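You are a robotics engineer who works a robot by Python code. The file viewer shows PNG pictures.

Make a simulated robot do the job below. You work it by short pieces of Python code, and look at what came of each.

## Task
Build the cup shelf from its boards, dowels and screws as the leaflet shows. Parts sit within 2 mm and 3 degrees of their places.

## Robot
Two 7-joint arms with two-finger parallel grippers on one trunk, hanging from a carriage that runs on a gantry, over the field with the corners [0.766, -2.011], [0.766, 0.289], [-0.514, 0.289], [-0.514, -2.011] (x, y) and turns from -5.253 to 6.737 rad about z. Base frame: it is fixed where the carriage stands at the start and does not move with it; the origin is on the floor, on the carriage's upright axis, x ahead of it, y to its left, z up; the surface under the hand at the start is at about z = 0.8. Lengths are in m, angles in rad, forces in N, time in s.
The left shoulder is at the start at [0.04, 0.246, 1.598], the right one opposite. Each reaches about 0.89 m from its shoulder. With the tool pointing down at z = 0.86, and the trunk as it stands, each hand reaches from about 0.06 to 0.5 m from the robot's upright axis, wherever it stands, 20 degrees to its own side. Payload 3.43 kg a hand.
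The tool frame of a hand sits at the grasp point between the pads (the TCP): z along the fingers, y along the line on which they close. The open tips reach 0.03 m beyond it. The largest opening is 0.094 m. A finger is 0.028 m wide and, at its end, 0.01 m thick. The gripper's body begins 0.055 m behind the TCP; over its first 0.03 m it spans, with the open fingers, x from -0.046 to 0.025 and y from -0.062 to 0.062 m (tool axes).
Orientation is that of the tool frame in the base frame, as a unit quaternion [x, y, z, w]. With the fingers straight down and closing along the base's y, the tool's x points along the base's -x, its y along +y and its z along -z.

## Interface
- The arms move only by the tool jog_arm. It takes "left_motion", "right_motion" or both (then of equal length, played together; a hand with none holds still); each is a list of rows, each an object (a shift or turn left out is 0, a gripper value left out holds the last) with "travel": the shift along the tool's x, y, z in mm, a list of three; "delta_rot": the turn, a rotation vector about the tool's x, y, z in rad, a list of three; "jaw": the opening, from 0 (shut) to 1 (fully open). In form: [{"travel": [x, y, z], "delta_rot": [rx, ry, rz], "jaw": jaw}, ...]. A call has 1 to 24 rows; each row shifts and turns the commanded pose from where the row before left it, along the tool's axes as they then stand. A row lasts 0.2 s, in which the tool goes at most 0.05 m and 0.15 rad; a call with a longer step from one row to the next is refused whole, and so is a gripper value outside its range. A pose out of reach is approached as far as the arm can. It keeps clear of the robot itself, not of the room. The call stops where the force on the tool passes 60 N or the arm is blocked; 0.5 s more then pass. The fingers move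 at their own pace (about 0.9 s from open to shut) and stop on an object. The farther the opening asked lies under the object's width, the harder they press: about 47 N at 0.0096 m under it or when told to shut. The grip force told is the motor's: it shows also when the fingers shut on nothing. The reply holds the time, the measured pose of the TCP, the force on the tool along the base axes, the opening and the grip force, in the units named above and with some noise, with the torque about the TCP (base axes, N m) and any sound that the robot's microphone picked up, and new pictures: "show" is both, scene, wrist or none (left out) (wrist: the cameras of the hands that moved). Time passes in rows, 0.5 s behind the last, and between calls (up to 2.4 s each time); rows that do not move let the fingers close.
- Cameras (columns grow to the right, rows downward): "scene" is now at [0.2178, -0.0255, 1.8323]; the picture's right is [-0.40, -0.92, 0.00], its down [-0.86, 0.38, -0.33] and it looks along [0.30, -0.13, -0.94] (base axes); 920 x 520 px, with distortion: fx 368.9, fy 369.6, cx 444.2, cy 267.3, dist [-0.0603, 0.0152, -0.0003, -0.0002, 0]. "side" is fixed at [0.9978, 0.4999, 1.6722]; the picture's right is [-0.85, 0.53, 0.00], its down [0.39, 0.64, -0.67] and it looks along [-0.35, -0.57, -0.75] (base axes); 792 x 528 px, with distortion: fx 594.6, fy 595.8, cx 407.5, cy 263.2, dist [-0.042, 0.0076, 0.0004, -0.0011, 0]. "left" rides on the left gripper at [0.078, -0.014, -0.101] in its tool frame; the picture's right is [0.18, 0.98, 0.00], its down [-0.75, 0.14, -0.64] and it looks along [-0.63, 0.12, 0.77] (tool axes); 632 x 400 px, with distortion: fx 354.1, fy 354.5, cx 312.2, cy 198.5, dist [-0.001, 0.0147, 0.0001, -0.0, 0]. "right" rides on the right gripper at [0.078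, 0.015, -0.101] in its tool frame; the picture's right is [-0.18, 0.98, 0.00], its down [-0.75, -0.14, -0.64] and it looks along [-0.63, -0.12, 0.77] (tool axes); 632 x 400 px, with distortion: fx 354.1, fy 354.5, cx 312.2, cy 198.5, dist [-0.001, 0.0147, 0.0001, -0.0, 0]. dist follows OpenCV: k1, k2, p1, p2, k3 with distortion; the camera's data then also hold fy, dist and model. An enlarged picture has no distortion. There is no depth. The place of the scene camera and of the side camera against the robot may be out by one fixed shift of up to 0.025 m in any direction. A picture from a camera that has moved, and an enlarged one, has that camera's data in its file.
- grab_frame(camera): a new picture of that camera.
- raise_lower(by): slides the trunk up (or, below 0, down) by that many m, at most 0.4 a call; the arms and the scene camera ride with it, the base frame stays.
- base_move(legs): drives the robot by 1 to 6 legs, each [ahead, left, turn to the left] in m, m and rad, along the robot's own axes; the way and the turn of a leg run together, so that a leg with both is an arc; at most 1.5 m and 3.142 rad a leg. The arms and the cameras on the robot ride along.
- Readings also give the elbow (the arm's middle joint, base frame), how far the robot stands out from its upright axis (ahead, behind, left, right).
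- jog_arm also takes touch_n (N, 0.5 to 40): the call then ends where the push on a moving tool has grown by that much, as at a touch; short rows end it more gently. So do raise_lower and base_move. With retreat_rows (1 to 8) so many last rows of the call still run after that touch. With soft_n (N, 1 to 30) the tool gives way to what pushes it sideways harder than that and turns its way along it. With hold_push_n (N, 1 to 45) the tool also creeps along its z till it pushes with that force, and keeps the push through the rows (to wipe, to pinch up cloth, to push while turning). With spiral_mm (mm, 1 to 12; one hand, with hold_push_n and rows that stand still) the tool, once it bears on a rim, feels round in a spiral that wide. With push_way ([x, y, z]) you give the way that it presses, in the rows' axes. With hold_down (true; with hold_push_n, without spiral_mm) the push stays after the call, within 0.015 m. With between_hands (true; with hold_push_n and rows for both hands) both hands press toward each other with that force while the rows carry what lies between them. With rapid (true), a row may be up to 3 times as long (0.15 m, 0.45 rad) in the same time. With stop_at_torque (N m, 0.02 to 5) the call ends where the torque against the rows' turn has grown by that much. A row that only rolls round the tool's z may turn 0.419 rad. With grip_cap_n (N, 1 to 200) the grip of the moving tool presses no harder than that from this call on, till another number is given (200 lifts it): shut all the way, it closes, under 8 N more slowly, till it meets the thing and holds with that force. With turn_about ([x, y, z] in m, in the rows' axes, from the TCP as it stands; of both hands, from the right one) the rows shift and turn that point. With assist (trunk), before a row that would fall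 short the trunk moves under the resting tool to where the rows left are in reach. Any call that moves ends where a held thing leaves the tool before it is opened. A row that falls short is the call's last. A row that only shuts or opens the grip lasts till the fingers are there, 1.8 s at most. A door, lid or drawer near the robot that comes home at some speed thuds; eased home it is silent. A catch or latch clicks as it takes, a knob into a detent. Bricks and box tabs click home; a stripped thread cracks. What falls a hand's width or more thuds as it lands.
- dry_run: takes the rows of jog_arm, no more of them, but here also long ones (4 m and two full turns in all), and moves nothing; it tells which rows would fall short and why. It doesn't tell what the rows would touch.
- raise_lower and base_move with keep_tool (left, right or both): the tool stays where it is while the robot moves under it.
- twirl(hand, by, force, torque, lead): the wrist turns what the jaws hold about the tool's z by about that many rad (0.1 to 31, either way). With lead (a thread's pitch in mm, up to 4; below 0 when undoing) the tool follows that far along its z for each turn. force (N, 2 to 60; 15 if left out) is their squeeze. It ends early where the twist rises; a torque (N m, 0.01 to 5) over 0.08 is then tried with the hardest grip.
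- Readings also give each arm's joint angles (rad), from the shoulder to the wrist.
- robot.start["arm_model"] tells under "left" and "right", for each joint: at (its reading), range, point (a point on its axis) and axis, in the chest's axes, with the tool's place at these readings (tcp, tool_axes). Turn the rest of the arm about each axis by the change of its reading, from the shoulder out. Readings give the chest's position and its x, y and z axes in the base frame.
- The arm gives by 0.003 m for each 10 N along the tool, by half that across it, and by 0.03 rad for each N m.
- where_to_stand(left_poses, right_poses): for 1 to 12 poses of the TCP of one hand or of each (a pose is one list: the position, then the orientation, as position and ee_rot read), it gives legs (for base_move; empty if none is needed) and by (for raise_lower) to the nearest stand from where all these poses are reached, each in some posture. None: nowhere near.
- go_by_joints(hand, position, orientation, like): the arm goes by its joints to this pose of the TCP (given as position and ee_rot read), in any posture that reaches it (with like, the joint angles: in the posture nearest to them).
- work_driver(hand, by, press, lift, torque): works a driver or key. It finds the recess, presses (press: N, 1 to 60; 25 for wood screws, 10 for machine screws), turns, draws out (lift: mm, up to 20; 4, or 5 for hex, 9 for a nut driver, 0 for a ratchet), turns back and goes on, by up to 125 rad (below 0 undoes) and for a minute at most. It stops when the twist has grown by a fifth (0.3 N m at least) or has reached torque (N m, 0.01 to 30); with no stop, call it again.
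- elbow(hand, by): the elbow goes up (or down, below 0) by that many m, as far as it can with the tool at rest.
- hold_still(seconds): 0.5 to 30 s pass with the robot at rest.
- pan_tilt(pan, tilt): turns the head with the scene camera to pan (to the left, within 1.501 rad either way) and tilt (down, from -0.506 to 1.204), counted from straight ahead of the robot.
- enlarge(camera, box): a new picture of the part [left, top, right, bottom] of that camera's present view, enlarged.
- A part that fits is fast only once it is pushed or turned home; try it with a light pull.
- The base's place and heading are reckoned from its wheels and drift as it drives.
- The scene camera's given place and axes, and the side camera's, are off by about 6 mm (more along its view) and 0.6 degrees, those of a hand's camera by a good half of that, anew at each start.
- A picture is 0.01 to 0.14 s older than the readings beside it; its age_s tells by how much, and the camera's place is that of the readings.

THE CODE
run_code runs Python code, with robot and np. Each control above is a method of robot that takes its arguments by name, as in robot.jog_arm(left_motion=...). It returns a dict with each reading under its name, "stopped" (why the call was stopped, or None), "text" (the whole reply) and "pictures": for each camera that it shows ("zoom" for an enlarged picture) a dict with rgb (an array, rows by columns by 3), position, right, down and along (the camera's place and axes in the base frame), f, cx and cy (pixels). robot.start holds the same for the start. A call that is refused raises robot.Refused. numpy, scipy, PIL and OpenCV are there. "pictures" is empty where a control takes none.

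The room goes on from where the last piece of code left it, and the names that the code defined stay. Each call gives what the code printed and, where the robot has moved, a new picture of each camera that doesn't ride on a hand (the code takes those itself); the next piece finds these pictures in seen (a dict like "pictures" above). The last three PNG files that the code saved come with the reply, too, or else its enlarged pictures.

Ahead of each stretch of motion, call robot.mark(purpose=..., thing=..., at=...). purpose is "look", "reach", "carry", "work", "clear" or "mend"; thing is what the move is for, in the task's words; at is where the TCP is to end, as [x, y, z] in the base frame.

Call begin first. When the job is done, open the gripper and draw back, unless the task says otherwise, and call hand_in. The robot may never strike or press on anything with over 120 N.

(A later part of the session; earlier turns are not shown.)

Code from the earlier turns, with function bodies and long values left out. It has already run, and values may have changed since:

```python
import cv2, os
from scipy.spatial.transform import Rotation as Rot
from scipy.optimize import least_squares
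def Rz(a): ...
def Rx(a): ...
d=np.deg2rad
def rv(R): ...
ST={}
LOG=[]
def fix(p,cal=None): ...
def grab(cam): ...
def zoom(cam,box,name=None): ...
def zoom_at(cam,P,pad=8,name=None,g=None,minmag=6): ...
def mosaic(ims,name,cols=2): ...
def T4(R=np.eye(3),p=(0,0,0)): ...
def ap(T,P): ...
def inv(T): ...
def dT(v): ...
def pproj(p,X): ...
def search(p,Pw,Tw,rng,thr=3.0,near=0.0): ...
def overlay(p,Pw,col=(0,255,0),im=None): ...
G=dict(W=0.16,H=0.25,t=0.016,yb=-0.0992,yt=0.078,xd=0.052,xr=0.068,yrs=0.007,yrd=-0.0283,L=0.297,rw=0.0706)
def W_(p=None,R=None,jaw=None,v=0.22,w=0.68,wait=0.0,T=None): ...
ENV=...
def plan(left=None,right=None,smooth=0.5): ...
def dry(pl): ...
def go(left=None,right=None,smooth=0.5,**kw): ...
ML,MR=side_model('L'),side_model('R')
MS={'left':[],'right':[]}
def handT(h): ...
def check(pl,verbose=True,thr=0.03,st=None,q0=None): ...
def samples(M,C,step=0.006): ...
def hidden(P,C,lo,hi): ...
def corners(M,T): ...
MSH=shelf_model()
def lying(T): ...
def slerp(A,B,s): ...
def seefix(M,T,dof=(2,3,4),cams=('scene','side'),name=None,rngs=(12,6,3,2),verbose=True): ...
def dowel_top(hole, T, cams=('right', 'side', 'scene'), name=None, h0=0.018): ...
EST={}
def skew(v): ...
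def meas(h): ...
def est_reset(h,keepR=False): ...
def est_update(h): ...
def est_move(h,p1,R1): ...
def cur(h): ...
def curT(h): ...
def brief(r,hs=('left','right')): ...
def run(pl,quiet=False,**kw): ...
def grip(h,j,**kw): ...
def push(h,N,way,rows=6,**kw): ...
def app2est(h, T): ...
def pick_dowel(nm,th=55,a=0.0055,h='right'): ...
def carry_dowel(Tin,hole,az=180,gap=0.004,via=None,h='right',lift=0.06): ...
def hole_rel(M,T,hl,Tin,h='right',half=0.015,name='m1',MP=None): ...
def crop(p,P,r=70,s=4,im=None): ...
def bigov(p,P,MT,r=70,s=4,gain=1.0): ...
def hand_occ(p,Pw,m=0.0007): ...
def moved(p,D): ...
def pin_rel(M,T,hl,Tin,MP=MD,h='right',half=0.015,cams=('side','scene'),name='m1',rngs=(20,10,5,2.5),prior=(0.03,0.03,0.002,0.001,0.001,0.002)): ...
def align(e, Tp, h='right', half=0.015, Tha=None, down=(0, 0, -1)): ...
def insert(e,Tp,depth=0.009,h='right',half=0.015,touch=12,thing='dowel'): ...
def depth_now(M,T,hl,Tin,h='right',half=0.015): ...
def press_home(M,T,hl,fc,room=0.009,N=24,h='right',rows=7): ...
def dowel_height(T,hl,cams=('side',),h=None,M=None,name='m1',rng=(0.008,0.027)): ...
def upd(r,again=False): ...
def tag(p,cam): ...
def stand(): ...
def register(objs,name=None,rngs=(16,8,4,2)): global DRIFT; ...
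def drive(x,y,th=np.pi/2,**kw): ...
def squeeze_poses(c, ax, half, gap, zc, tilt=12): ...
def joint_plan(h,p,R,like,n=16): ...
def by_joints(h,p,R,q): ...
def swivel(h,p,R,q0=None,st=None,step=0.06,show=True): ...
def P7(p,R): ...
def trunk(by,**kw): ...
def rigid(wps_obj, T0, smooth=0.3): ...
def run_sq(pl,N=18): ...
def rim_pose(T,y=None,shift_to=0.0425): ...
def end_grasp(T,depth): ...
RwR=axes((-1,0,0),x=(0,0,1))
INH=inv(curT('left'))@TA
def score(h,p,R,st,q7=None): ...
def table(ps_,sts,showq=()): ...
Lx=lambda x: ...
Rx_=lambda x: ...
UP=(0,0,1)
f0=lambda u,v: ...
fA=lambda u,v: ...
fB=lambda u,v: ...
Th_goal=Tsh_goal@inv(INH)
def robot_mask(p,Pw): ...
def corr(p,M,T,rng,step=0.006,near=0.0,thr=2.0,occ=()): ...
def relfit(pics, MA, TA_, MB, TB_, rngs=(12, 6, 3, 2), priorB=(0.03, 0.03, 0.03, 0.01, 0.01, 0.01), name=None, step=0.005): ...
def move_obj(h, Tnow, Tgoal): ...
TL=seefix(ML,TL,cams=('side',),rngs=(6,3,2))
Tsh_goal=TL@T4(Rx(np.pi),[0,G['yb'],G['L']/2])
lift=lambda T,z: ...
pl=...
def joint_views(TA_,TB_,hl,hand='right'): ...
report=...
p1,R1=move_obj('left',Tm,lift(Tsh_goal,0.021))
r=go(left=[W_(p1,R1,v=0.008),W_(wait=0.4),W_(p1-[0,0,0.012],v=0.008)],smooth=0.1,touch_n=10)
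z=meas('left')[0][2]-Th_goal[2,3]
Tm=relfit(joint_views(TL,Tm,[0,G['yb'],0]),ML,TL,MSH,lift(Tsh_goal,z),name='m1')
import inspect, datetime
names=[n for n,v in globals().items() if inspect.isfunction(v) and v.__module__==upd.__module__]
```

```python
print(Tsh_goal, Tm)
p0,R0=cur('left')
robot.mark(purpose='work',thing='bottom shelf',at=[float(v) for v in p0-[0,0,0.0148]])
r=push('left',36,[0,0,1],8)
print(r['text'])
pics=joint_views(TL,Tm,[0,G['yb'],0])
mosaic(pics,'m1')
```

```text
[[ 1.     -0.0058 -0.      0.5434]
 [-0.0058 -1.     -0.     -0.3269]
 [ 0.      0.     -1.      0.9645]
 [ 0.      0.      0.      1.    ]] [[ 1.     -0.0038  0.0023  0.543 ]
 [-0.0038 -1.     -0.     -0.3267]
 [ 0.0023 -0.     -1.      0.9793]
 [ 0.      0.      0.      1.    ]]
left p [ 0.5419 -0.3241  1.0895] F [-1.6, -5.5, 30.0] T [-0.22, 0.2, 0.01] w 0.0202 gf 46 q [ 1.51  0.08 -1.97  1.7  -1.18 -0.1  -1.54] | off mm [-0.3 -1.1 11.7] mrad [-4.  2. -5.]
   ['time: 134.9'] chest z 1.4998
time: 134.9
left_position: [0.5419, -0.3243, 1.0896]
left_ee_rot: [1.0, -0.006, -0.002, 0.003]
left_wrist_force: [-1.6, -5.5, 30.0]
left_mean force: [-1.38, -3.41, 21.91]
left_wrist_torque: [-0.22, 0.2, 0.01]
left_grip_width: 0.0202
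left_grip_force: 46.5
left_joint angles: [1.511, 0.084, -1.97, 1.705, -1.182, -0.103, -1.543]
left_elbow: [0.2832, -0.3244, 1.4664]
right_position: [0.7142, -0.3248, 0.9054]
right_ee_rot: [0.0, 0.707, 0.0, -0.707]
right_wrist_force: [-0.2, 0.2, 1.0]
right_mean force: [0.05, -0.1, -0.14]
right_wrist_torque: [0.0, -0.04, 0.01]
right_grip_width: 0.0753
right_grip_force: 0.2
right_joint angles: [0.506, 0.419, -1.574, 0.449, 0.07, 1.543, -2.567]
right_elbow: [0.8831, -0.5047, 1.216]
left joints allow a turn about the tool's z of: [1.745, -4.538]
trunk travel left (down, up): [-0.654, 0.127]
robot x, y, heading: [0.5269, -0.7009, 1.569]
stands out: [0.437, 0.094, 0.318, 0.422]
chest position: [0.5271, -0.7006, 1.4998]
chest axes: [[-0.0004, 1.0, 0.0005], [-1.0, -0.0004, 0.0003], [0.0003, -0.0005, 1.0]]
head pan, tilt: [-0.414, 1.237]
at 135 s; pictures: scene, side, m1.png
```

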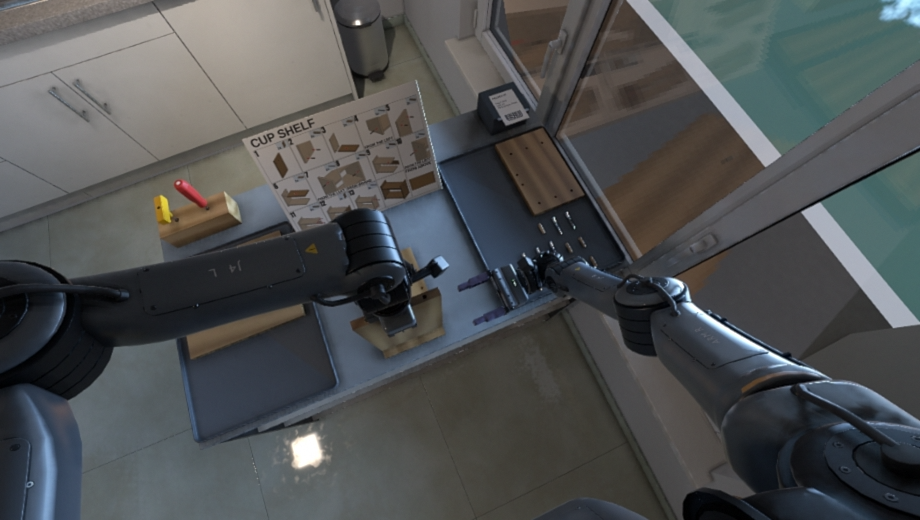

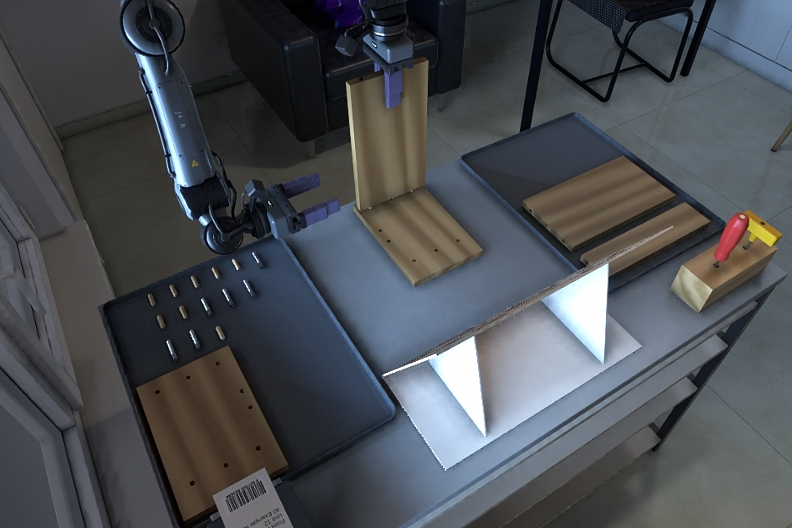

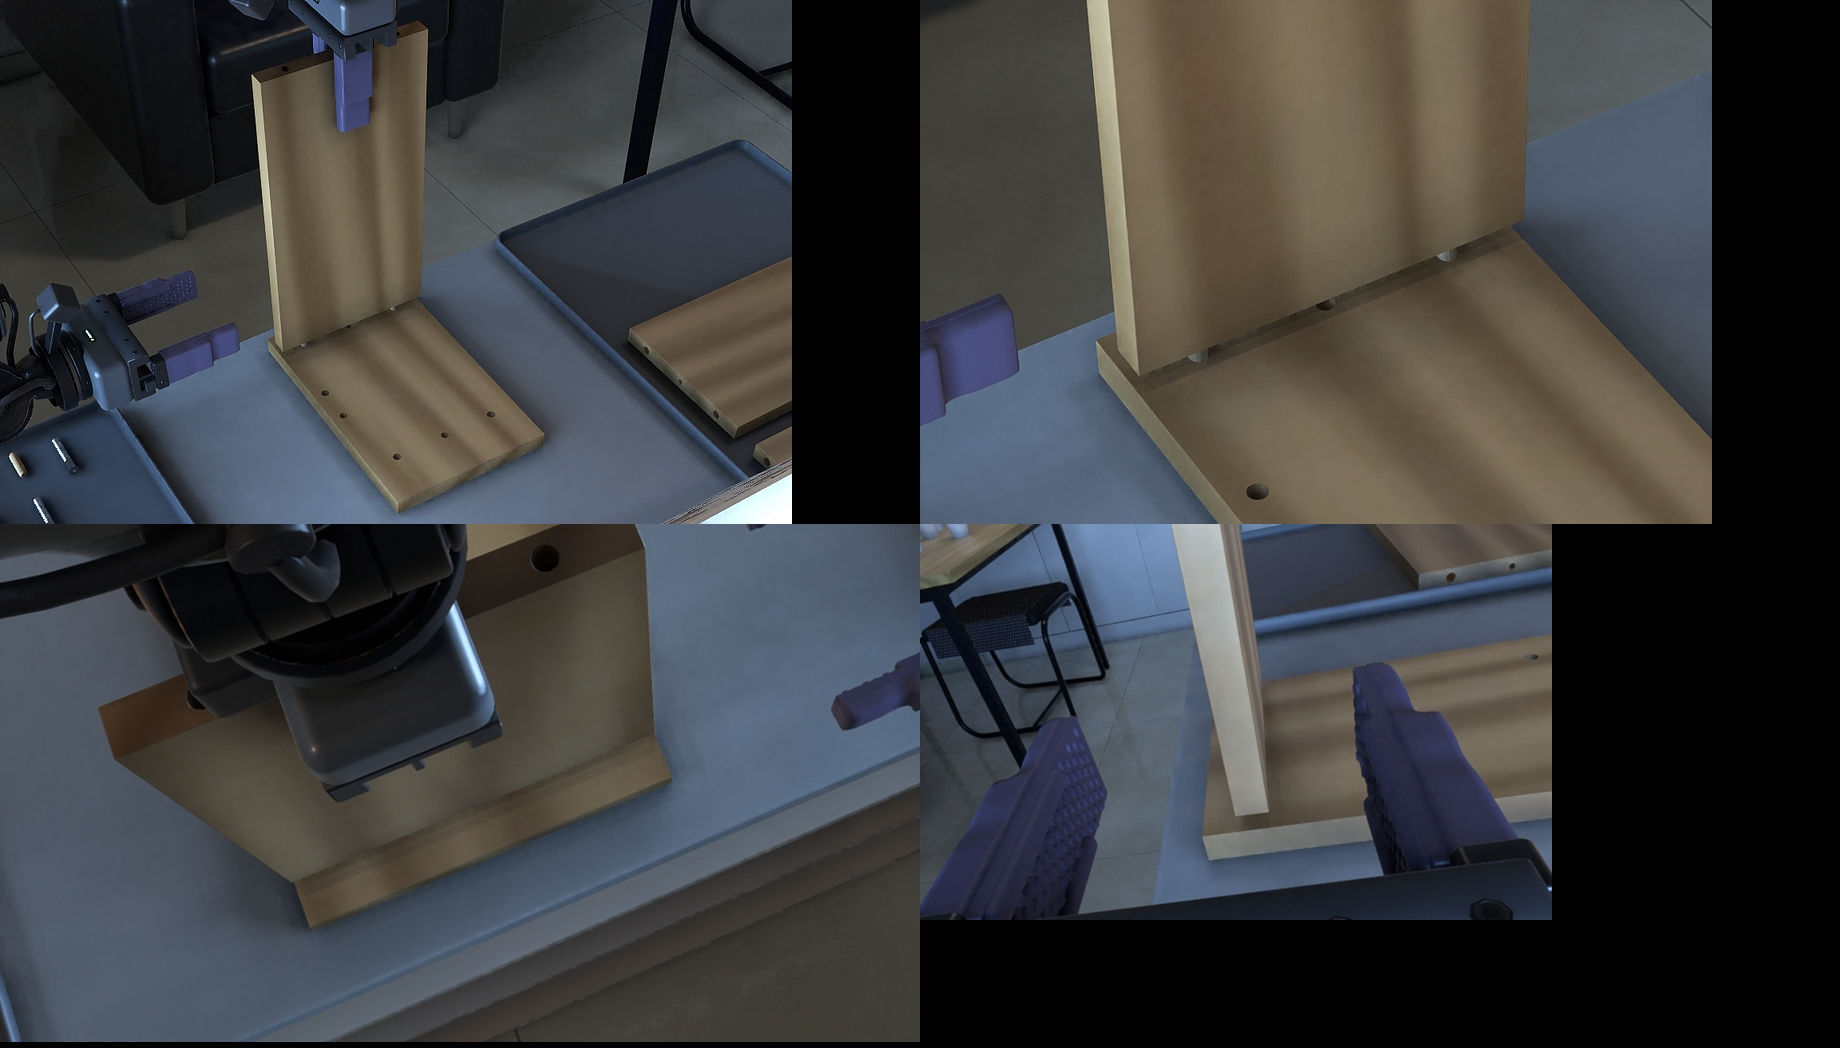

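```python
Tm=relfit(pics,ML,TL,MSH,lift(Tsh_goal,0.010),name='m1'); report(Tm,Tsh_goal)
print(inv(handT('left'))@Tm, INH)
print(seefix(ML,TL))
for l in LOG[-4:]: print(l['time'],l['left_position'],l['left_wrist_force'],l['left_wrist_torque'])
```

```text
side 277:0.15 225:0.09 | side 100:0.09 93:0.16 | scene 52:0.15 67:0.08 | right 128:0.06 122:0.19
holes off mm [[-0.06, 0.19, 10.05], [-0.05, 0.46, 9.79]] turn deg [-0.38  0.14  0.15]
[[ 1.      0.0072  0.0029  0.0026]
 [-0.0072  1.      0.0006  0.0012]
 [-0.0028 -0.0006  1.      0.1151]
 [ 0.      0.      0.      1.    ]] [[ 1.     -0.0031  0.0013  0.0008]
 [ 0.0031  1.      0.      0.    ]
 [-0.0013 -0.      1.      0.1146]
 [ 0.      0.      0.      1.    ]]
   scene 46 pts, median |e| 0.30 px
   side 281 pts, median |e| 0.13 px
  pose [ 0.5433 -0.2278  0.816 ] euler zyx deg [-0.72  0.    0.  ]
[[ 0.9999  0.0125  0.      0.5433]
 [-0.0125  0.9999  0.     -0.2278]
 [ 0.      0.      1.      0.816 ]
 [ 0.      0.      0.      1.    ]]
127.7 [ 0.5394 -0.3305  1.1284] [0.3, -0.3, -4.9] [0.04, 0.01, -0.01]
130.0 [ 0.5435 -0.3271  1.1036] [0.0, -0.5, -5.6] [0.0, 0.01, 0.03]
133.1 [ 0.541  -0.327   1.0949] [0.9, 0.7, -4.8] [0.03, 0.02, -0.08]
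134.9 [ 0.5419 -0.3245  1.0896] [-1.6, -5.5, 30.0] [-0.22, 0.2, 0.01]
at 135 s; pictures: m1.png
```

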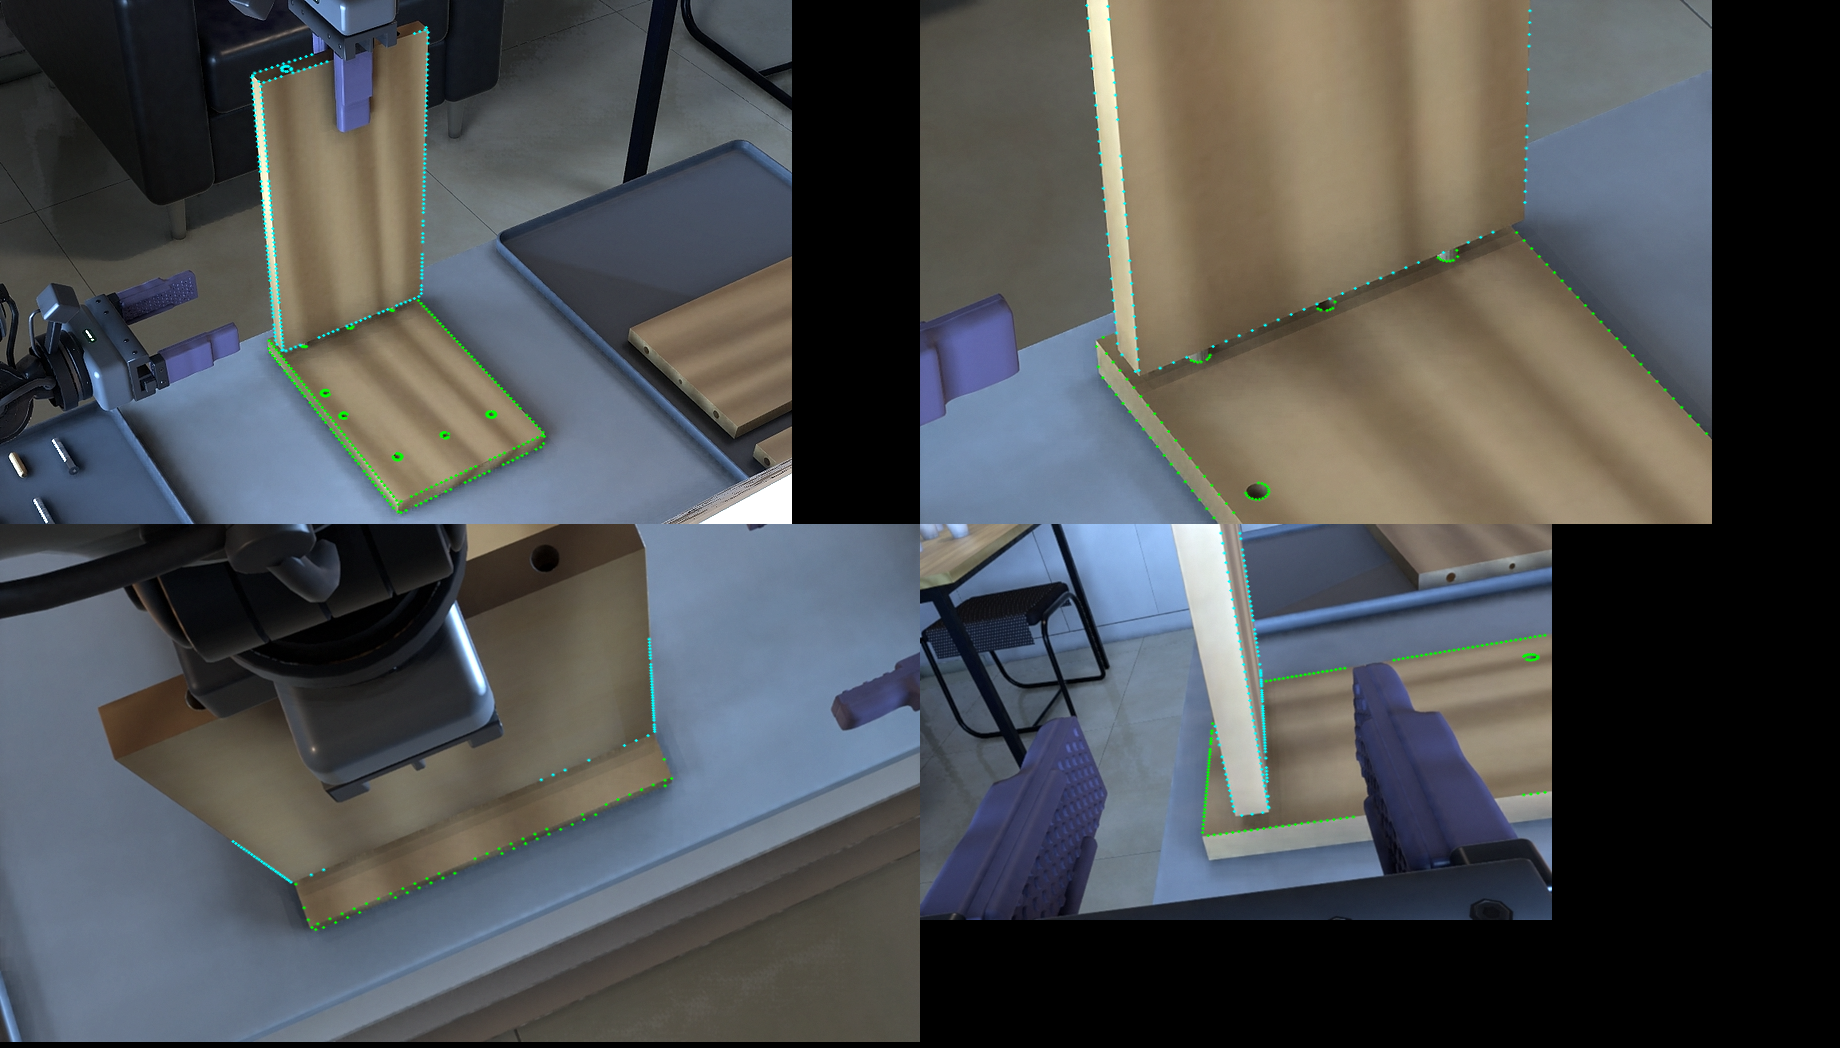

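```python
p0,R0=cur('left')
sh=R0.T@np.array([-0.0008,-0.0027,0])*1000
rows=[{'travel':[float(v) for v in sh/2]}]*2+[{'travel':[0,0,0]}]*6
r=upd(robot.jog_arm(left_motion=rows,hold_push_n=42,push_way=[0,0,1])); est_reset('left',True); brief(r,['left'])
pics=joint_views(TL,Tm,[0,G['yb'],0])
zz=ap(handT('left')@INH,[0,0,0])[2]-Tsh_goal[2,3]; print(zz)
Tm=relfit(pics,ML,TL,MSH,lift(Tsh_goal,max(0,zz)),name='m1'); report(Tm,Tsh_goal)
```

```text
left p [ 0.541  -0.3258  1.0879] F [-1.5, -3.7, 35.8] T [-0.14, 0.18, -0.24] w 0.0202 gf 47 q [ 1.51  0.09 -1.97  1.71 -1.18 -0.11 -1.54] | off mm [-0.3 -0.7 13.6] mrad [-1.  1. -6.]
   ['time: 136.7'] chest z 1.5008
0.007940064714594741
   side 279:0.15 221:0.14 | side 94:0.09 94:0.17 | scene 45:0.14 65:0.10 | right 131:0.05 123:0.20
holes off mm [[-0.07, 0.16, 8.73], [-0.06, 0.45, 8.59]] turn deg [-0.14  0.08  0.16]
at 137 s; pictures: scene, side, m1.png
```

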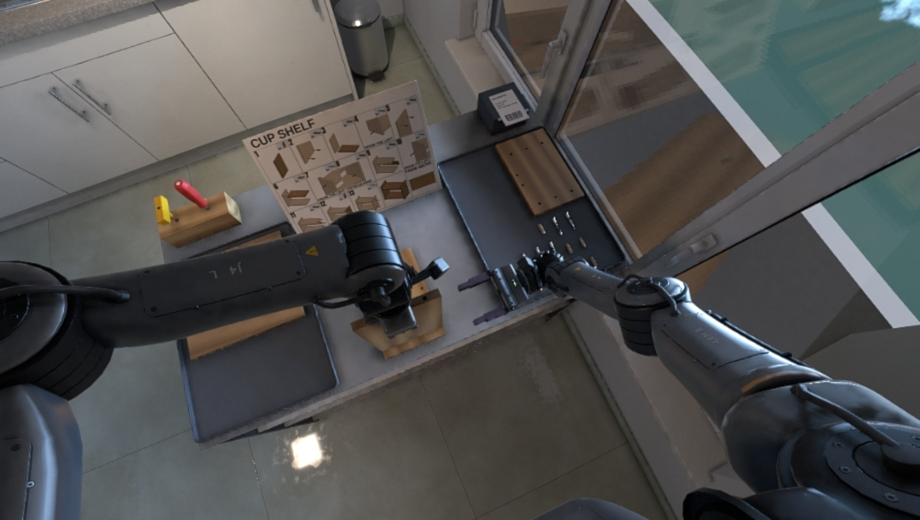

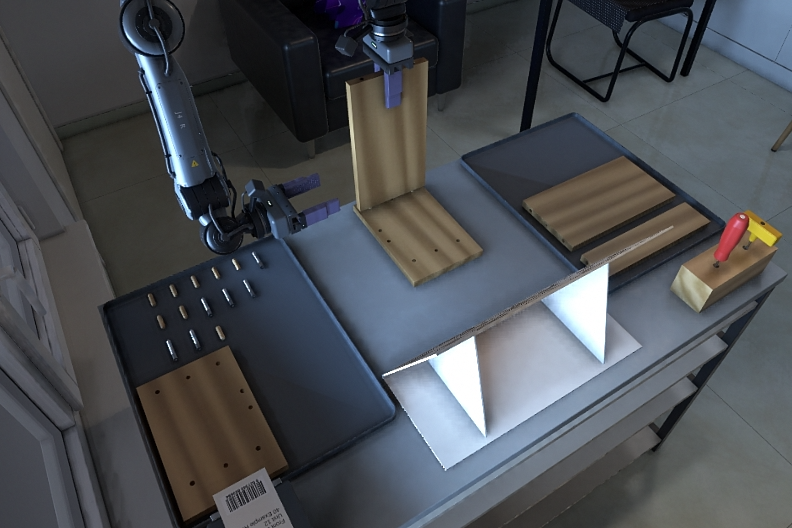

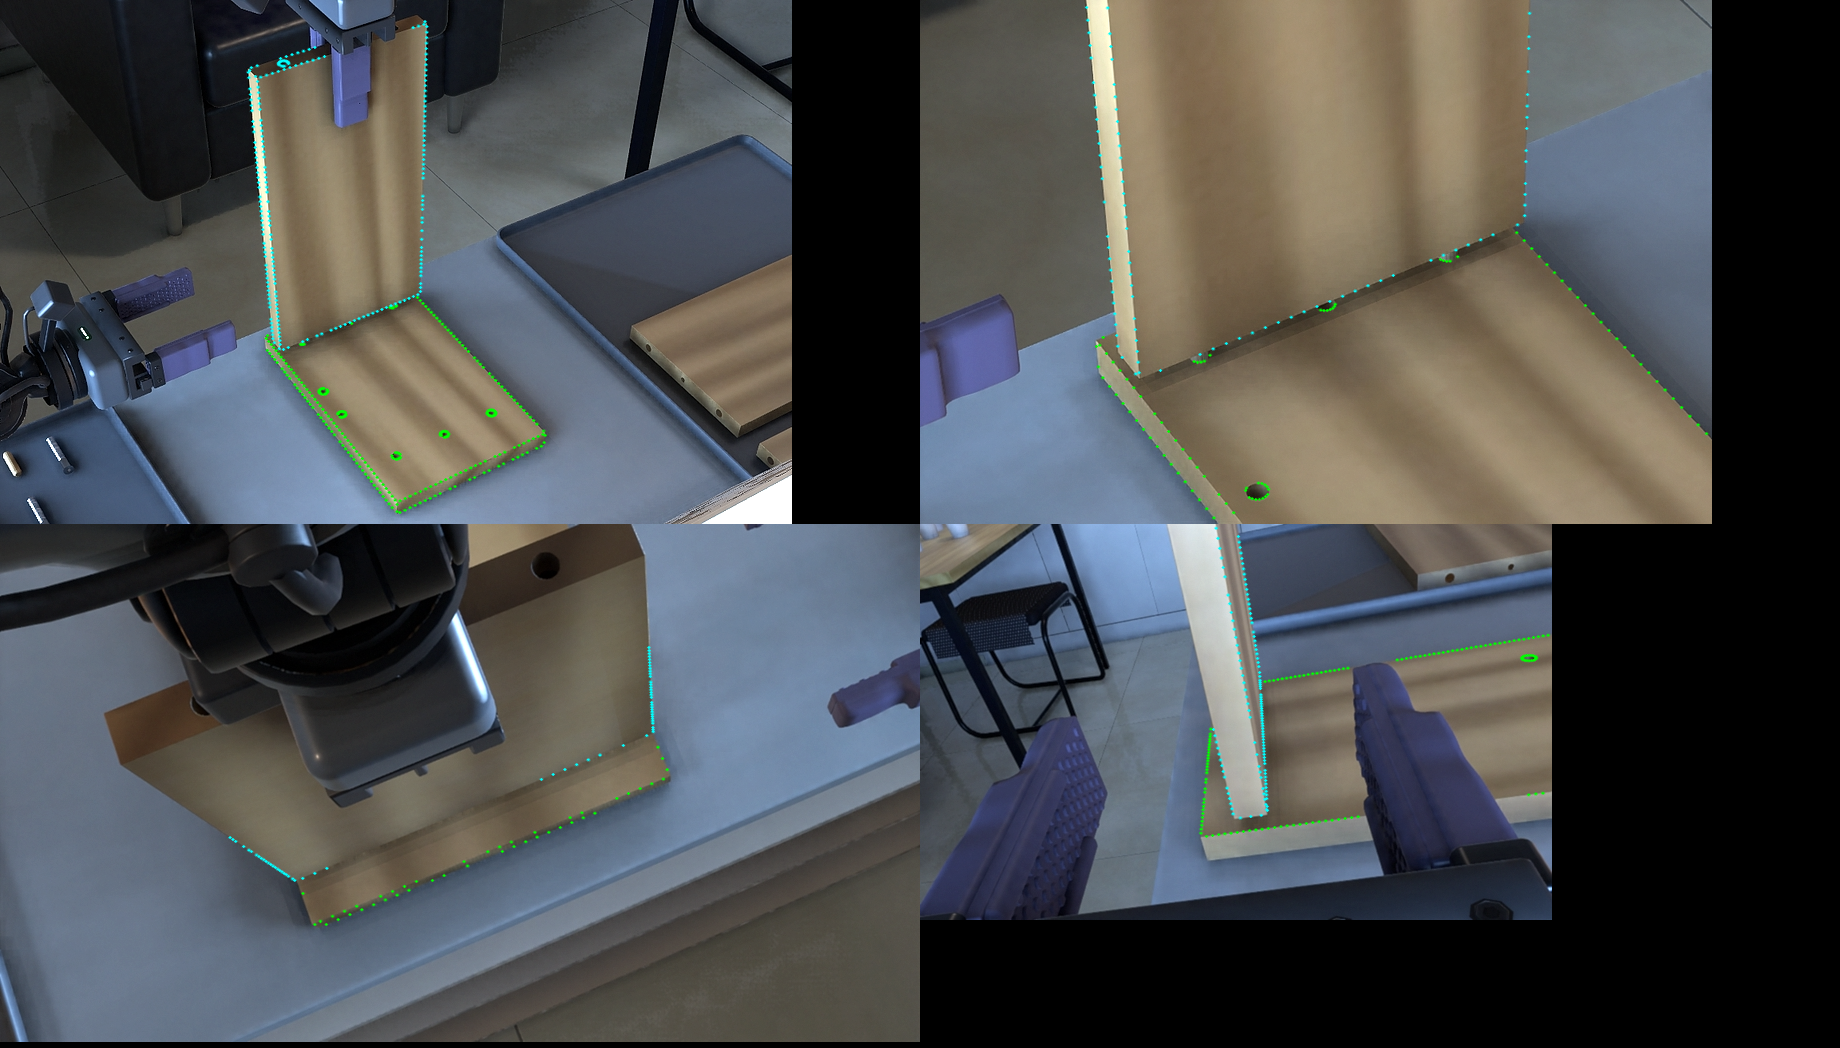

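```python
def wrench_at(h,P):
    p=meas(h)[0]; F=np.array(ST[h+'_wrist_force']); T=np.array(ST[h+'_wrist_torque']); return F,T+np.cross(p-P,F)
p0,R0=cur('left')
sh=R0.T@np.array([-0.0012,-0.0038,0])*1000; dr=R0.T@np.array([0,0,-0.006])
rows=[{'travel':[float(v) for v in sh/3],'delta_rot':[float(v) for v in dr/3]}]*3+[{'travel':[0,0,0]}]*5
r=upd(robot.jog_arm(left_motion=rows,hold_push_n=45,push_way=[0,0,1])); EST['left']['R']=R0@Rot.from_rotvec(dr).as_matrix(); est_reset('left',True); brief(r,['left'])
pics=joint_views(TL,Tm,[0,G['yb'],0])
zz=ap(handT('left')@INH,[0,0,0])[2]-Tsh_goal[2,3]; print(zz)
Tm=relfit(pics,ML,TL,MSH,lift(Tsh_goal,max(0,zz))); report(Tm,Tsh_goal); print(wrench_at('left',ap(Tm,[0,0,G['L']/2])))
for l in LOG:
    if 60<l['time']<112 and abs(l['right_wrist_force'][2])>3: print(l['time'],l['right_position'],l['right_wrist_force'],l['right_grip_width'])
```

```text
left p [ 0.5407 -0.3274  1.0871] F [-1.0, 0.9, 41.2] T [-0.17, 0.21, 0.01] w 0.0202 gf 47 q [ 1.51  0.09 -1.97  1.72 -1.18 -0.13 -1.53] | off mm [-0.2  0.2 15.4] mrad [ 6. -2.  2.]
   ['time: 138.5'] chest z 1.5008
0.00872746819137793
   side 271:0.14 228:0.13 | side 87:0.11 94:0.13 | scene 52:0.18 42:0.09 | right 130:0.05 117:0.19
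holes off mm [[-0.15, 0.01, 7.68], [-0.15, 0.3, 7.82]] turn deg [ 0.23 -0.08  0.16]
(array([-1. ,  0.9, 41.2]), array([-0.4299,  0.0535,  0.0071]))
61.0 [0.5158, -0.3215, 0.8517] [1.4, -1.7, 6.4] 0.0064
62.0 [0.5158, -0.3207, 0.8507] [2.1, -2.6, 11.0] 0.0064
66.6 [0.4996, -0.3205, 0.8476] [4.0, -5.6, 28.3] 0.0059
71.1 [0.4995, -0.322, 0.848] [2.8, -6.8, 33.9] 0.006
86.8 [0.62, -0.3194, 0.8494] [1.1, -2.2, 6.6] 0.0068
90.7 [0.606, -0.3194, 0.8477] [-0.3, -1.2, 13.3] 0.006
108.6 [ 0.2646 -0.2725  0.8685] [18.5, 0.6, -3.6] 0.0941
111.5 [ 0.1417 -0.2699  0.8607] [18.3, -4.7, 27.4] 0.094
at 139 s; pictures: scene, side, 600_zoom.png, 602_zoom.png, 603_zoom.png
```

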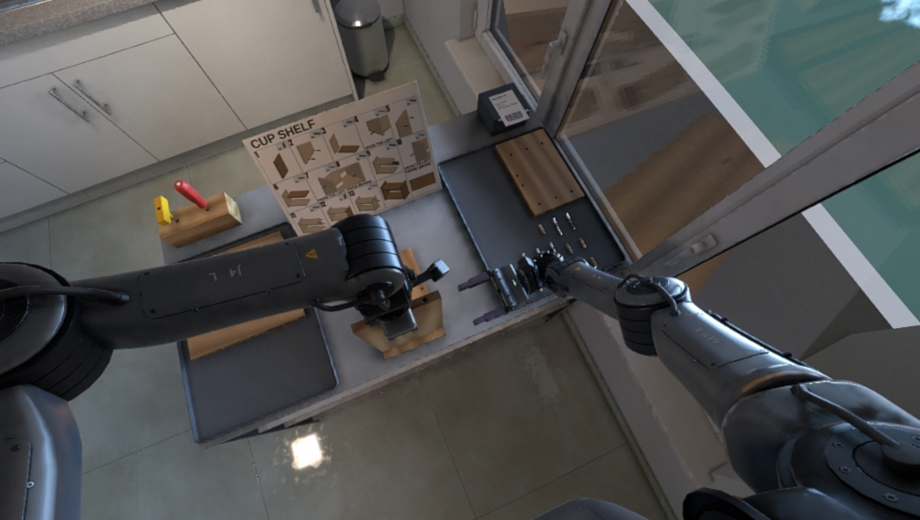

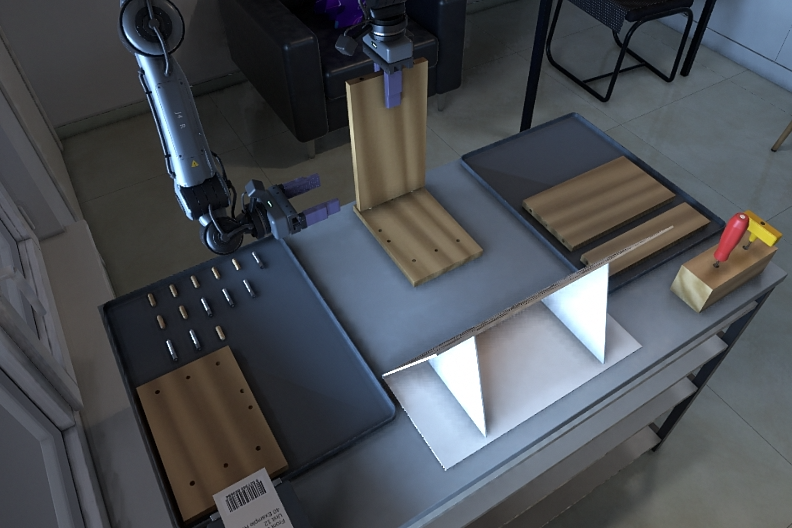

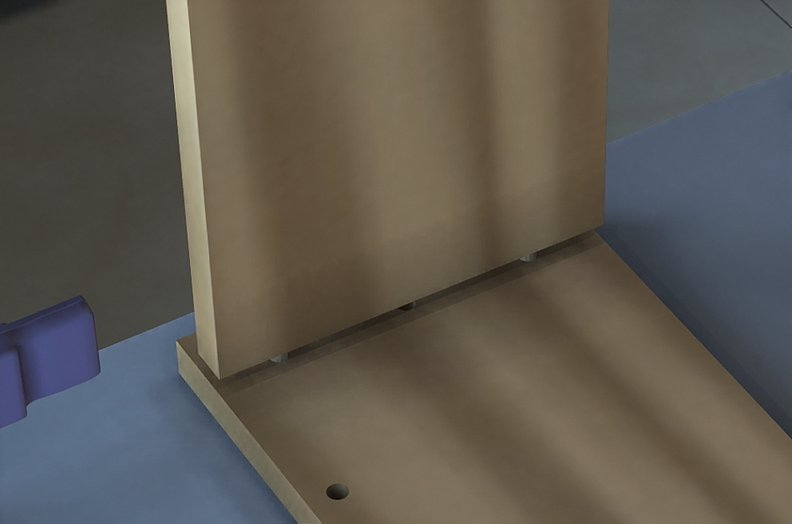

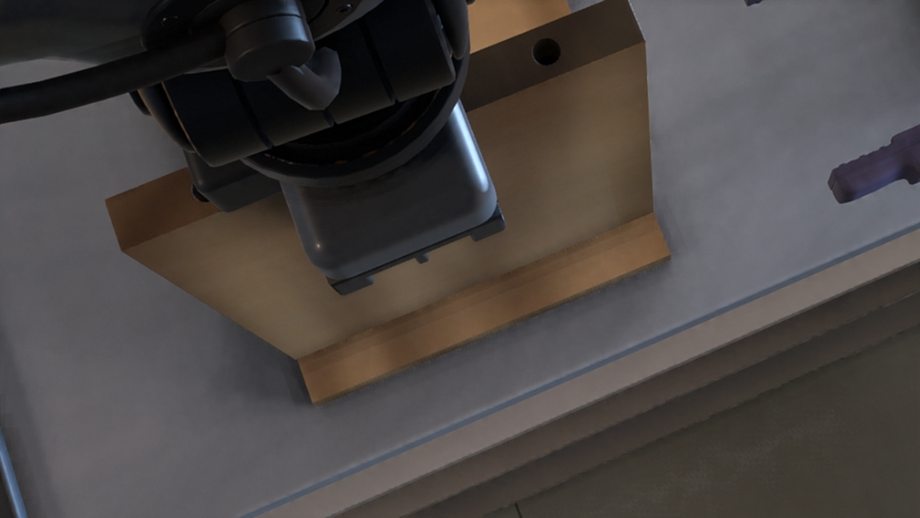

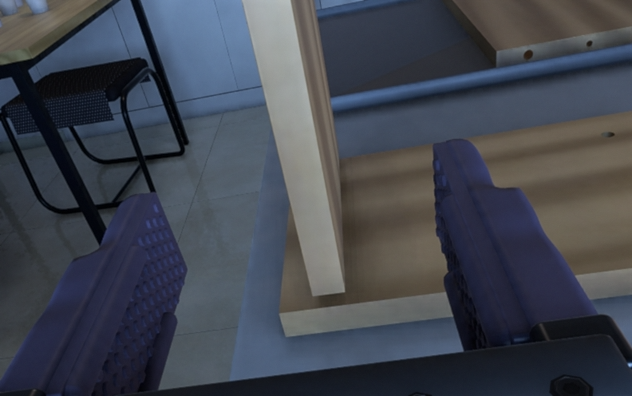

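```python
for l in LOG:
    if 56<l['time']<97:
        Th=T4(Rot.from_quat(l['right_ee_rot']).as_matrix(),l['right_position'])
        print(l['time'],np.round(l['right_position'],4),'corner z',np.round(ap(Th,[0.014,0,0.03])[2]-0.816,4),l['right_wrist_force'],l['right_grip_width'],l['right_grip_force'],l['stopped'], [x for x in l['text'].split('\n') if 'sound' in x or 'mean' in x and 'right' in x])
print(robot.start['text'][:3000])
```

```text
57.9 [ 0.5128 -0.3193  0.8647] corner z 0.0161 [0.2, -0.7, -0.4] 0.0064 26.6 None []
59.1 [ 0.5161 -0.3204  0.8573] corner z 0.0086 [0.6, 0.6, 0.3] 0.0064 27.3 None []
61.0 [ 0.5158 -0.3215  0.8517] corner z 0.0031 [1.4, -1.7, 6.4] 0.0064 26.9 None []
62.0 [ 0.5158 -0.3207  0.8507] corner z 0.0021 [2.1, -2.6, 11.0] 0.0064 27.1 None []
64.1 [ 0.4997 -0.3213  0.8552] corner z 0.0066 [0.7, 0.1, -0.3] 0.0167 0.0 None []
64.8 [ 0.4997 -0.3206  0.8547] corner z 0.0061 [-0.2, 0.3, 0.2] 0.0059 46.9 None ['right_mean force: [-0.12, 0.1, 0.16]']
66.6 [ 0.4996 -0.3205  0.8476] corner z -0.001 [4.0, -5.6, 28.3] 0.0059 46.7 None ['right_mean force: [2.83, -3.95, 23.02]']
67.3 [ 0.4994 -0.3206  0.8476] corner z -0.001 [-2.0, -0.1, 2.6] 0.0059 46.6 None []
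68.9 [ 0.4992 -0.3232  0.8518] corner z 0.0032 [-0.3, 0.1, 0.0] 0.016 0.1 None []
69.6 [ 0.4997 -0.3211  0.8525] corner z 0.0039 [0.2, 0.8, 0.4] 0.006 47.1 None ['right_mean force: [0.24, 0.18, -0.21]']
71.1 [ 0.4995 -0.322   0.848 ] corner z -0.0005 [2.8, -6.8, 33.9] 0.006 47.5 None ['right_mean force: [2.07, -4.58, 25.96]']
76.4 [ 0.9394 -0.224   0.8399] corner z 0.0183 [0.8, -0.4, 0.6] 0.0264 0.0 None []
78.1 [ 0.9335 -0.2159  0.8317] corner z 0.0097 [-0.6, 0.5, 0.7] 0.0264 0.2 stopped in row 6 (right hand): the force on the tool changed by as much as was asked; the commanded pose now lies on the row's line, as far along as the tool got []
79.5 [ 0.9339 -0.2176  0.8323] corner z 0.0104 [1.0, 0.0, 0.6] 0.0068 28.4 None ['right_mean force: [0.08, 0.18, 0.21]']
84.2 [ 0.6206 -0.3219  0.8594] corner z 0.0108 [0.1, -0.4, -0.9] 0.0068 28.3 None []
86.8 [ 0.62   -0.3194  0.8494] corner z 0.001 [1.1, -2.2, 6.6] 0.0068 27.7 None []
88.3 [ 0.6051 -0.3208  0.8583] corner z 0.0099 [-0.7, 0.2, -1.0] 0.0163 0.0 None []
89.1 [ 0.605  -0.321   0.8584] corner z 0.01 [0.0, 0.5, -0.3] 0.006 47.5 None ['right_mean force: [0.12, -0.11, 0.06]']
90.7 [ 0.606  -0.3194  0.8477] corner z -0.0007 [-0.3, -1.2, 13.3] 0.006 47.0 None ['right_mean force: [1.33, -2.44, 15.63]']
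92.7 [ 0.6251 -0.3211  0.8869] corner z 0.0385 [-0.2, 0.8, -0.2] 0.0281 0.0 None []
95.2 [ 0.3123 -0.3217  0.8879] corner z 0.0395 [0.1, 0.3, -0.5] 0.0281 0.0 None []
95.2 [ 0.3123 -0.3217  0.8879] corner z 0.0395 [0.1, 0.3, -0.5] 0.0281 0.0 None []
95.7 [ 0.3129 -0.322   0.8878] corner z 0.0394 [-0.4, 1.0, -0.8] 0.0281 0.0 None []
time: 0.0
left_position: [0.4866, 0.1214, 1.1485]
left_ee_rot: [0.0, 1.0, -0.001, 0.0]
left_wrist_force: [-0.5, 0.0, 1.2]
left_wrist_torque: [-0.01, 0.03, -0.02]
left_grip_width: 0.0938
left_grip_force: 0.1
left_joint angles: [0.222, -0.059, -0.271, 1.602, 0.01, -1.831, 0.267]
left_elbow: [0.1442, 0.2175, 1.2764]
right_position: [0.4897, -0.3052, 1.0529]
right_ee_rot: [0.0, 1.0, 0.0, 0.0]
right_wrist_force: [-0.7, -0.3, -0.2]
right_wrist_torque: [-0.01, 0.01, 0.0]
right_grip_width: 0.0939
right_grip_force: 0.2
right_joint angles: [0.18, 0.024, 0.134, 1.396, -0.042, -1.578, -0.096]
right_elbow: [0.132, -0.2583, 1.2708]
trunk travel left (down, up): [-0.751, 0.03]
robot x, y, heading: [-0.0018, 0.0012, 0.0]
stands out: [0.535, 0.094, 0.307, 0.367]
chest position: [-0.0002, -0.0001, 1.5985]
chest axes: [[1.0, 0.0, 0.0], [0.0, 1.0, 0.0], [0.0, 0.0, 1.0]]
head pan, tilt: [-0.414, 1.237]
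at 139 s; pictures: none, as the robot has not moved
```

```python
TL=seefix(ML,TL); TL0=TL.copy()
XSH=inv(T4(Rz(d(-0.33)),[0.544,-0.2278,0.816]))@Tsh_goal; XSH=T4(np.round(XSH[:3,:3]),[0,G['yb'],G['L']/2]); print(XSH)
Tsh_goal=TL@XSH
ENV['sideL']=(TL,)+tuple(ENV['sideL'][1:])
gR=ap(TL,[0.08-0.047,G['yb'],0.144+0.0077]); RgR=TL[:3,:3]@Rx_(UP)
gR[1]=ap(Tm,[0.033,0,0])[1]
p0,R0=cur('right'); print(p0,gR)
pl=plan(right=[W_(gR+[0.06,0,0],RgR,jaw=0.45),W_(gR,v=0.1)],smooth=0.4); check(pl); dry(pl)
```

```text
scene 47 pts, median |e| 0.22 px
   side 280 pts, median |e| 0.13 px
  pose [ 0.5433 -0.2278  0.816 ] euler zyx deg [-0.72  0.    0.  ]
[[ 1.     -0.     -0.      0.    ]
 [-0.     -1.     -0.     -0.0992]
 [ 0.      0.     -1.      0.1485]
 [ 0.      0.      0.      1.    ]]
[ 0.714  -0.3274  0.905 ] [ 0.5751 -0.3275  0.9677]
right 8 rows, margin 0.46 (j7@0), short 0.000, q [ 0.59  0.56 -1.67  1.1   0.18  1.01 -2.45] elbow [ 0.93 -0.5   1.25]
  near: ['L/R held-fing 12mm@3', 'L/R held-body 13mm@7']
dry: every row is in reach
at 139 s; pictures: scene, side, 606_zoom.png, 608_zoom.png
```

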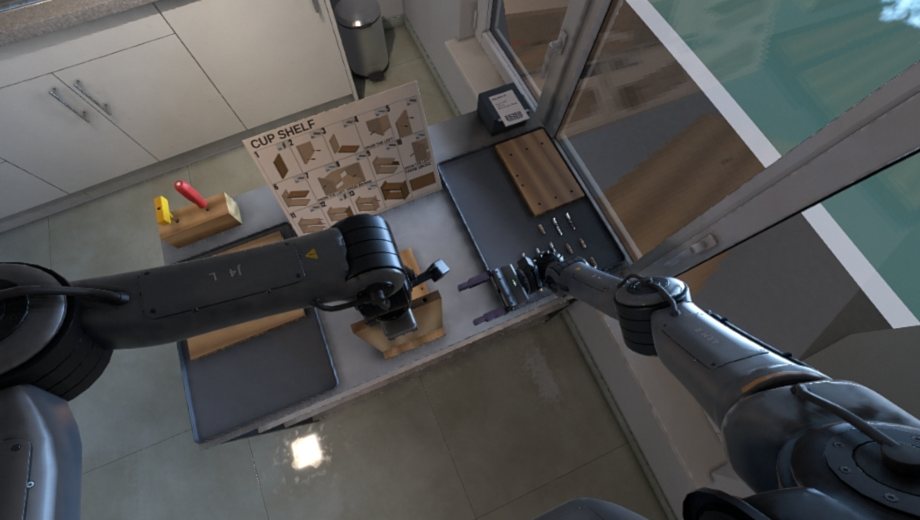

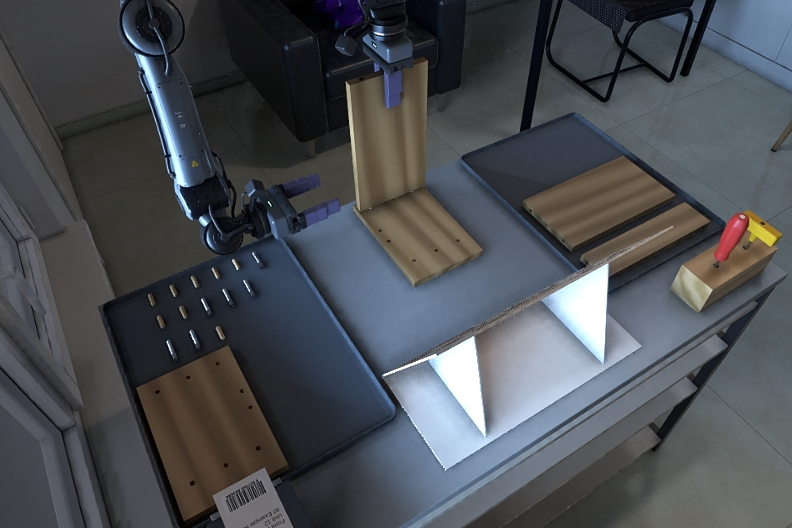

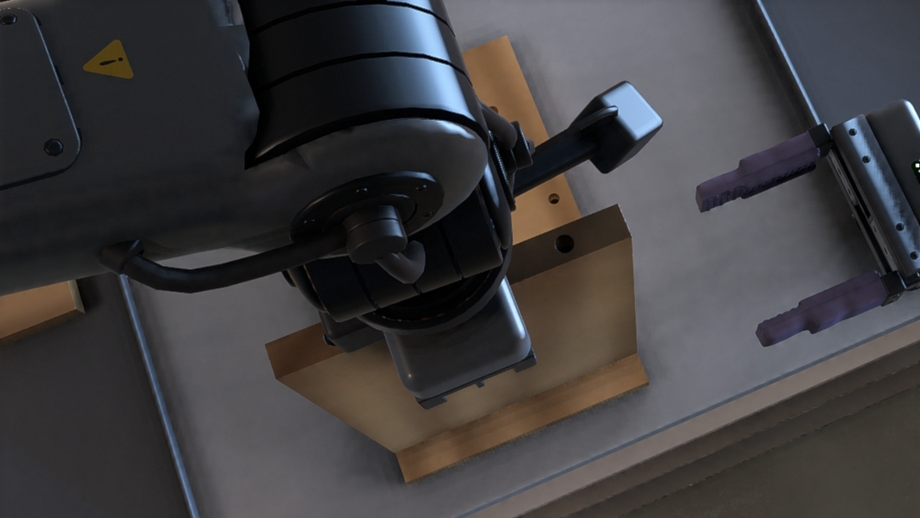

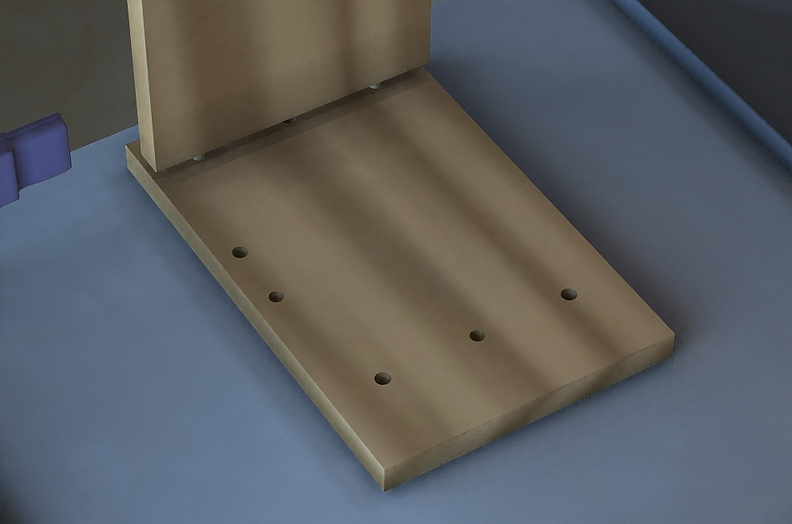

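```python
robot.mark(purpose='reach',thing='bottom shelf',at=[float(v) for v in gR])
r=run(pl)
if not r['stopped']:
    r=grip('right',0,grip_cap_n=200); brief(r,['left'])
```

```text
right p [ 0.5747 -0.3274  0.9678] F [0.1, -0.3, 0.1] T [0.01, 0.0, 0.01] w 0.0423 gf 0 q [ 0.58  0.56 -1.63  1.1   0.11  1.02 -2.51] | off mm [-0.4  0.1  0.1] mrad [ 7. -0.  5.]
   ['time: 141.1'] chest z 1.5008
right p [ 0.5751 -0.3281  0.9676] F [-0.9, -2.2, 2.5] T [0.0, -0.08, 0.01] w 0.0204 gf 47 q [ 0.57  0.56 -1.63  1.1   0.11  1.02 -2.51] | off mm [ 0.2 -0.5 -0.2] mrad [ 0.  3. -1.]
   ['time: 142.1'] chest z 1.5008
left p [ 0.5407 -0.3274  1.0868] F [0.8, 1.9, 40.0] T [-0.24, 0.26, 0.0] w 0.0202 gf 47 q [ 1.51  0.09 -1.97  1.72 -1.18 -0.13 -1.53] | off mm [-0.2  0.2 15.1] mrad [ 6. -2.  2.]
   ['time: 142.1'] chest z 1.5008
at 142 s; pictures: scene, side
```

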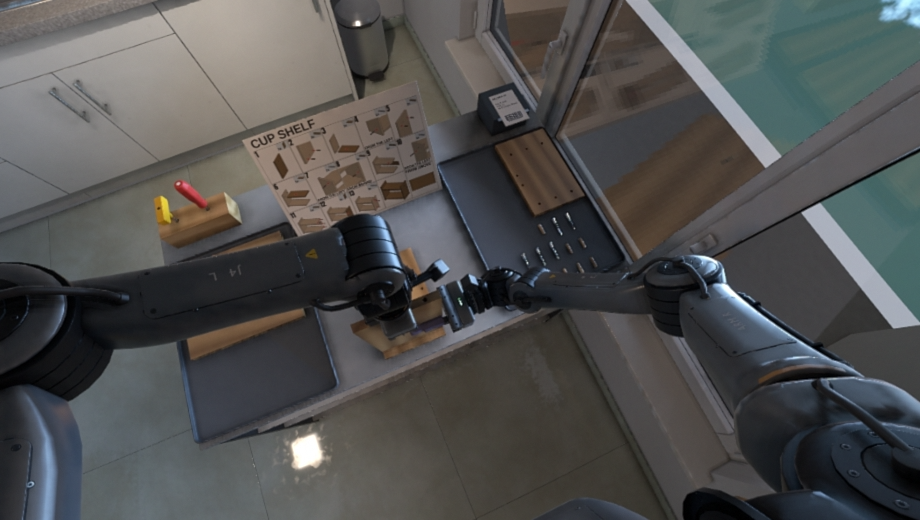

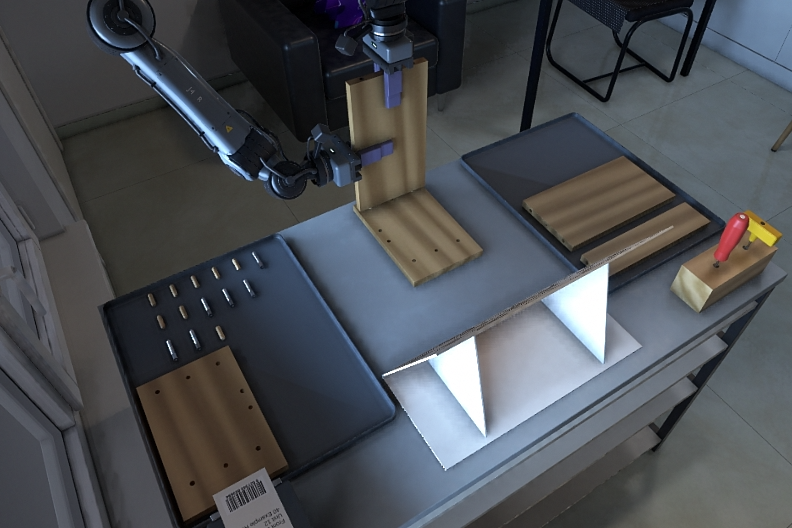

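```python
robot.mark(purpose='work',thing='bottom shelf',at=[float(v) for v in gR-[0,0,0.0078]])
r=push('left',45,[0,0,1],1,hold_down=True)
r=push('right',45,[-1,0,0],12); brief(r,['left'])
def joint_views2(TA_,TB_,hl,hands=()):
    P=ap(TA_,[[-0.08,hl[1]-0.02,0],[0.08,hl[1]+0.02,0.04],[-0.08,hl[1]+0.02,0.04],[0.08,hl[1]-0.02,0]])
    return [zoom_at('side',np.vstack([corners(MSH,TB_),corners(ML,TA_)]),5),zoom_at('side',P,8),zoom_at('scene',P,10)]+[grab(h) for h in hands]
pics=joint_views2(TL,Tm,[0,G['yb'],0],['right'])
zz=ap(handT('left')@INH,[0,0,0])[2]-Tsh_goal[2,3]; print(zz)
Tm=relfit(pics[:3],ML,TL,MSH,lift(Tsh_goal,max(0,zz))); report(Tm,Tsh_goal); mosaic(pics,'m1')
```

```text
left p [ 0.5407 -0.3273  1.0868] F [0.5, 1.4, 38.7] T [-0.21, 0.14, -0.02] w 0.0202 gf 48 q [ 1.51  0.09 -1.97  1.72 -1.18 -0.13 -1.53] | off mm [ 0.1  0.3 14.6] mrad [ 6. -2.  1.]
   ['time: 142.5'] chest z 1.5008
right p [ 0.5758 -0.3274  0.9584] F [6.3, -11.7, 43.1] T [-0.29, -0.82, -0.17] w 0.0204 gf 47 q [ 0.56  0.53 -1.63  1.06  0.12  1.03 -2.51] | off mm [ 1.2 -2.3 14.2] mrad [ 0. -5. -1.]
   ['time: 145.1'] chest z 1.5007
left p [ 0.5417 -0.3267  1.0801] F [-2.0, 2.9, 38.1] T [-0.3, 0.34, -0.03] w 0.0202 gf 47 q [ 1.49  0.08 -1.98  1.7  -1.17 -0.13 -1.54] | off mm [1.1 0.9 7.9] mrad [ 2. -0. -0.]
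   ['time: 145.1'] chest z 1.5007
0.0006892025525631063
   side 260:0.15 184:0.13 | side 71:0.07 67:0.17 | scene 48:0.15 21:0.13
holes off mm [[0.27, 0.49, 1.2], [0.28, 0.95, 0.93]] turn deg [0.02 0.15 0.25]
at 145 s; pictures: scene, side, m1.png
```

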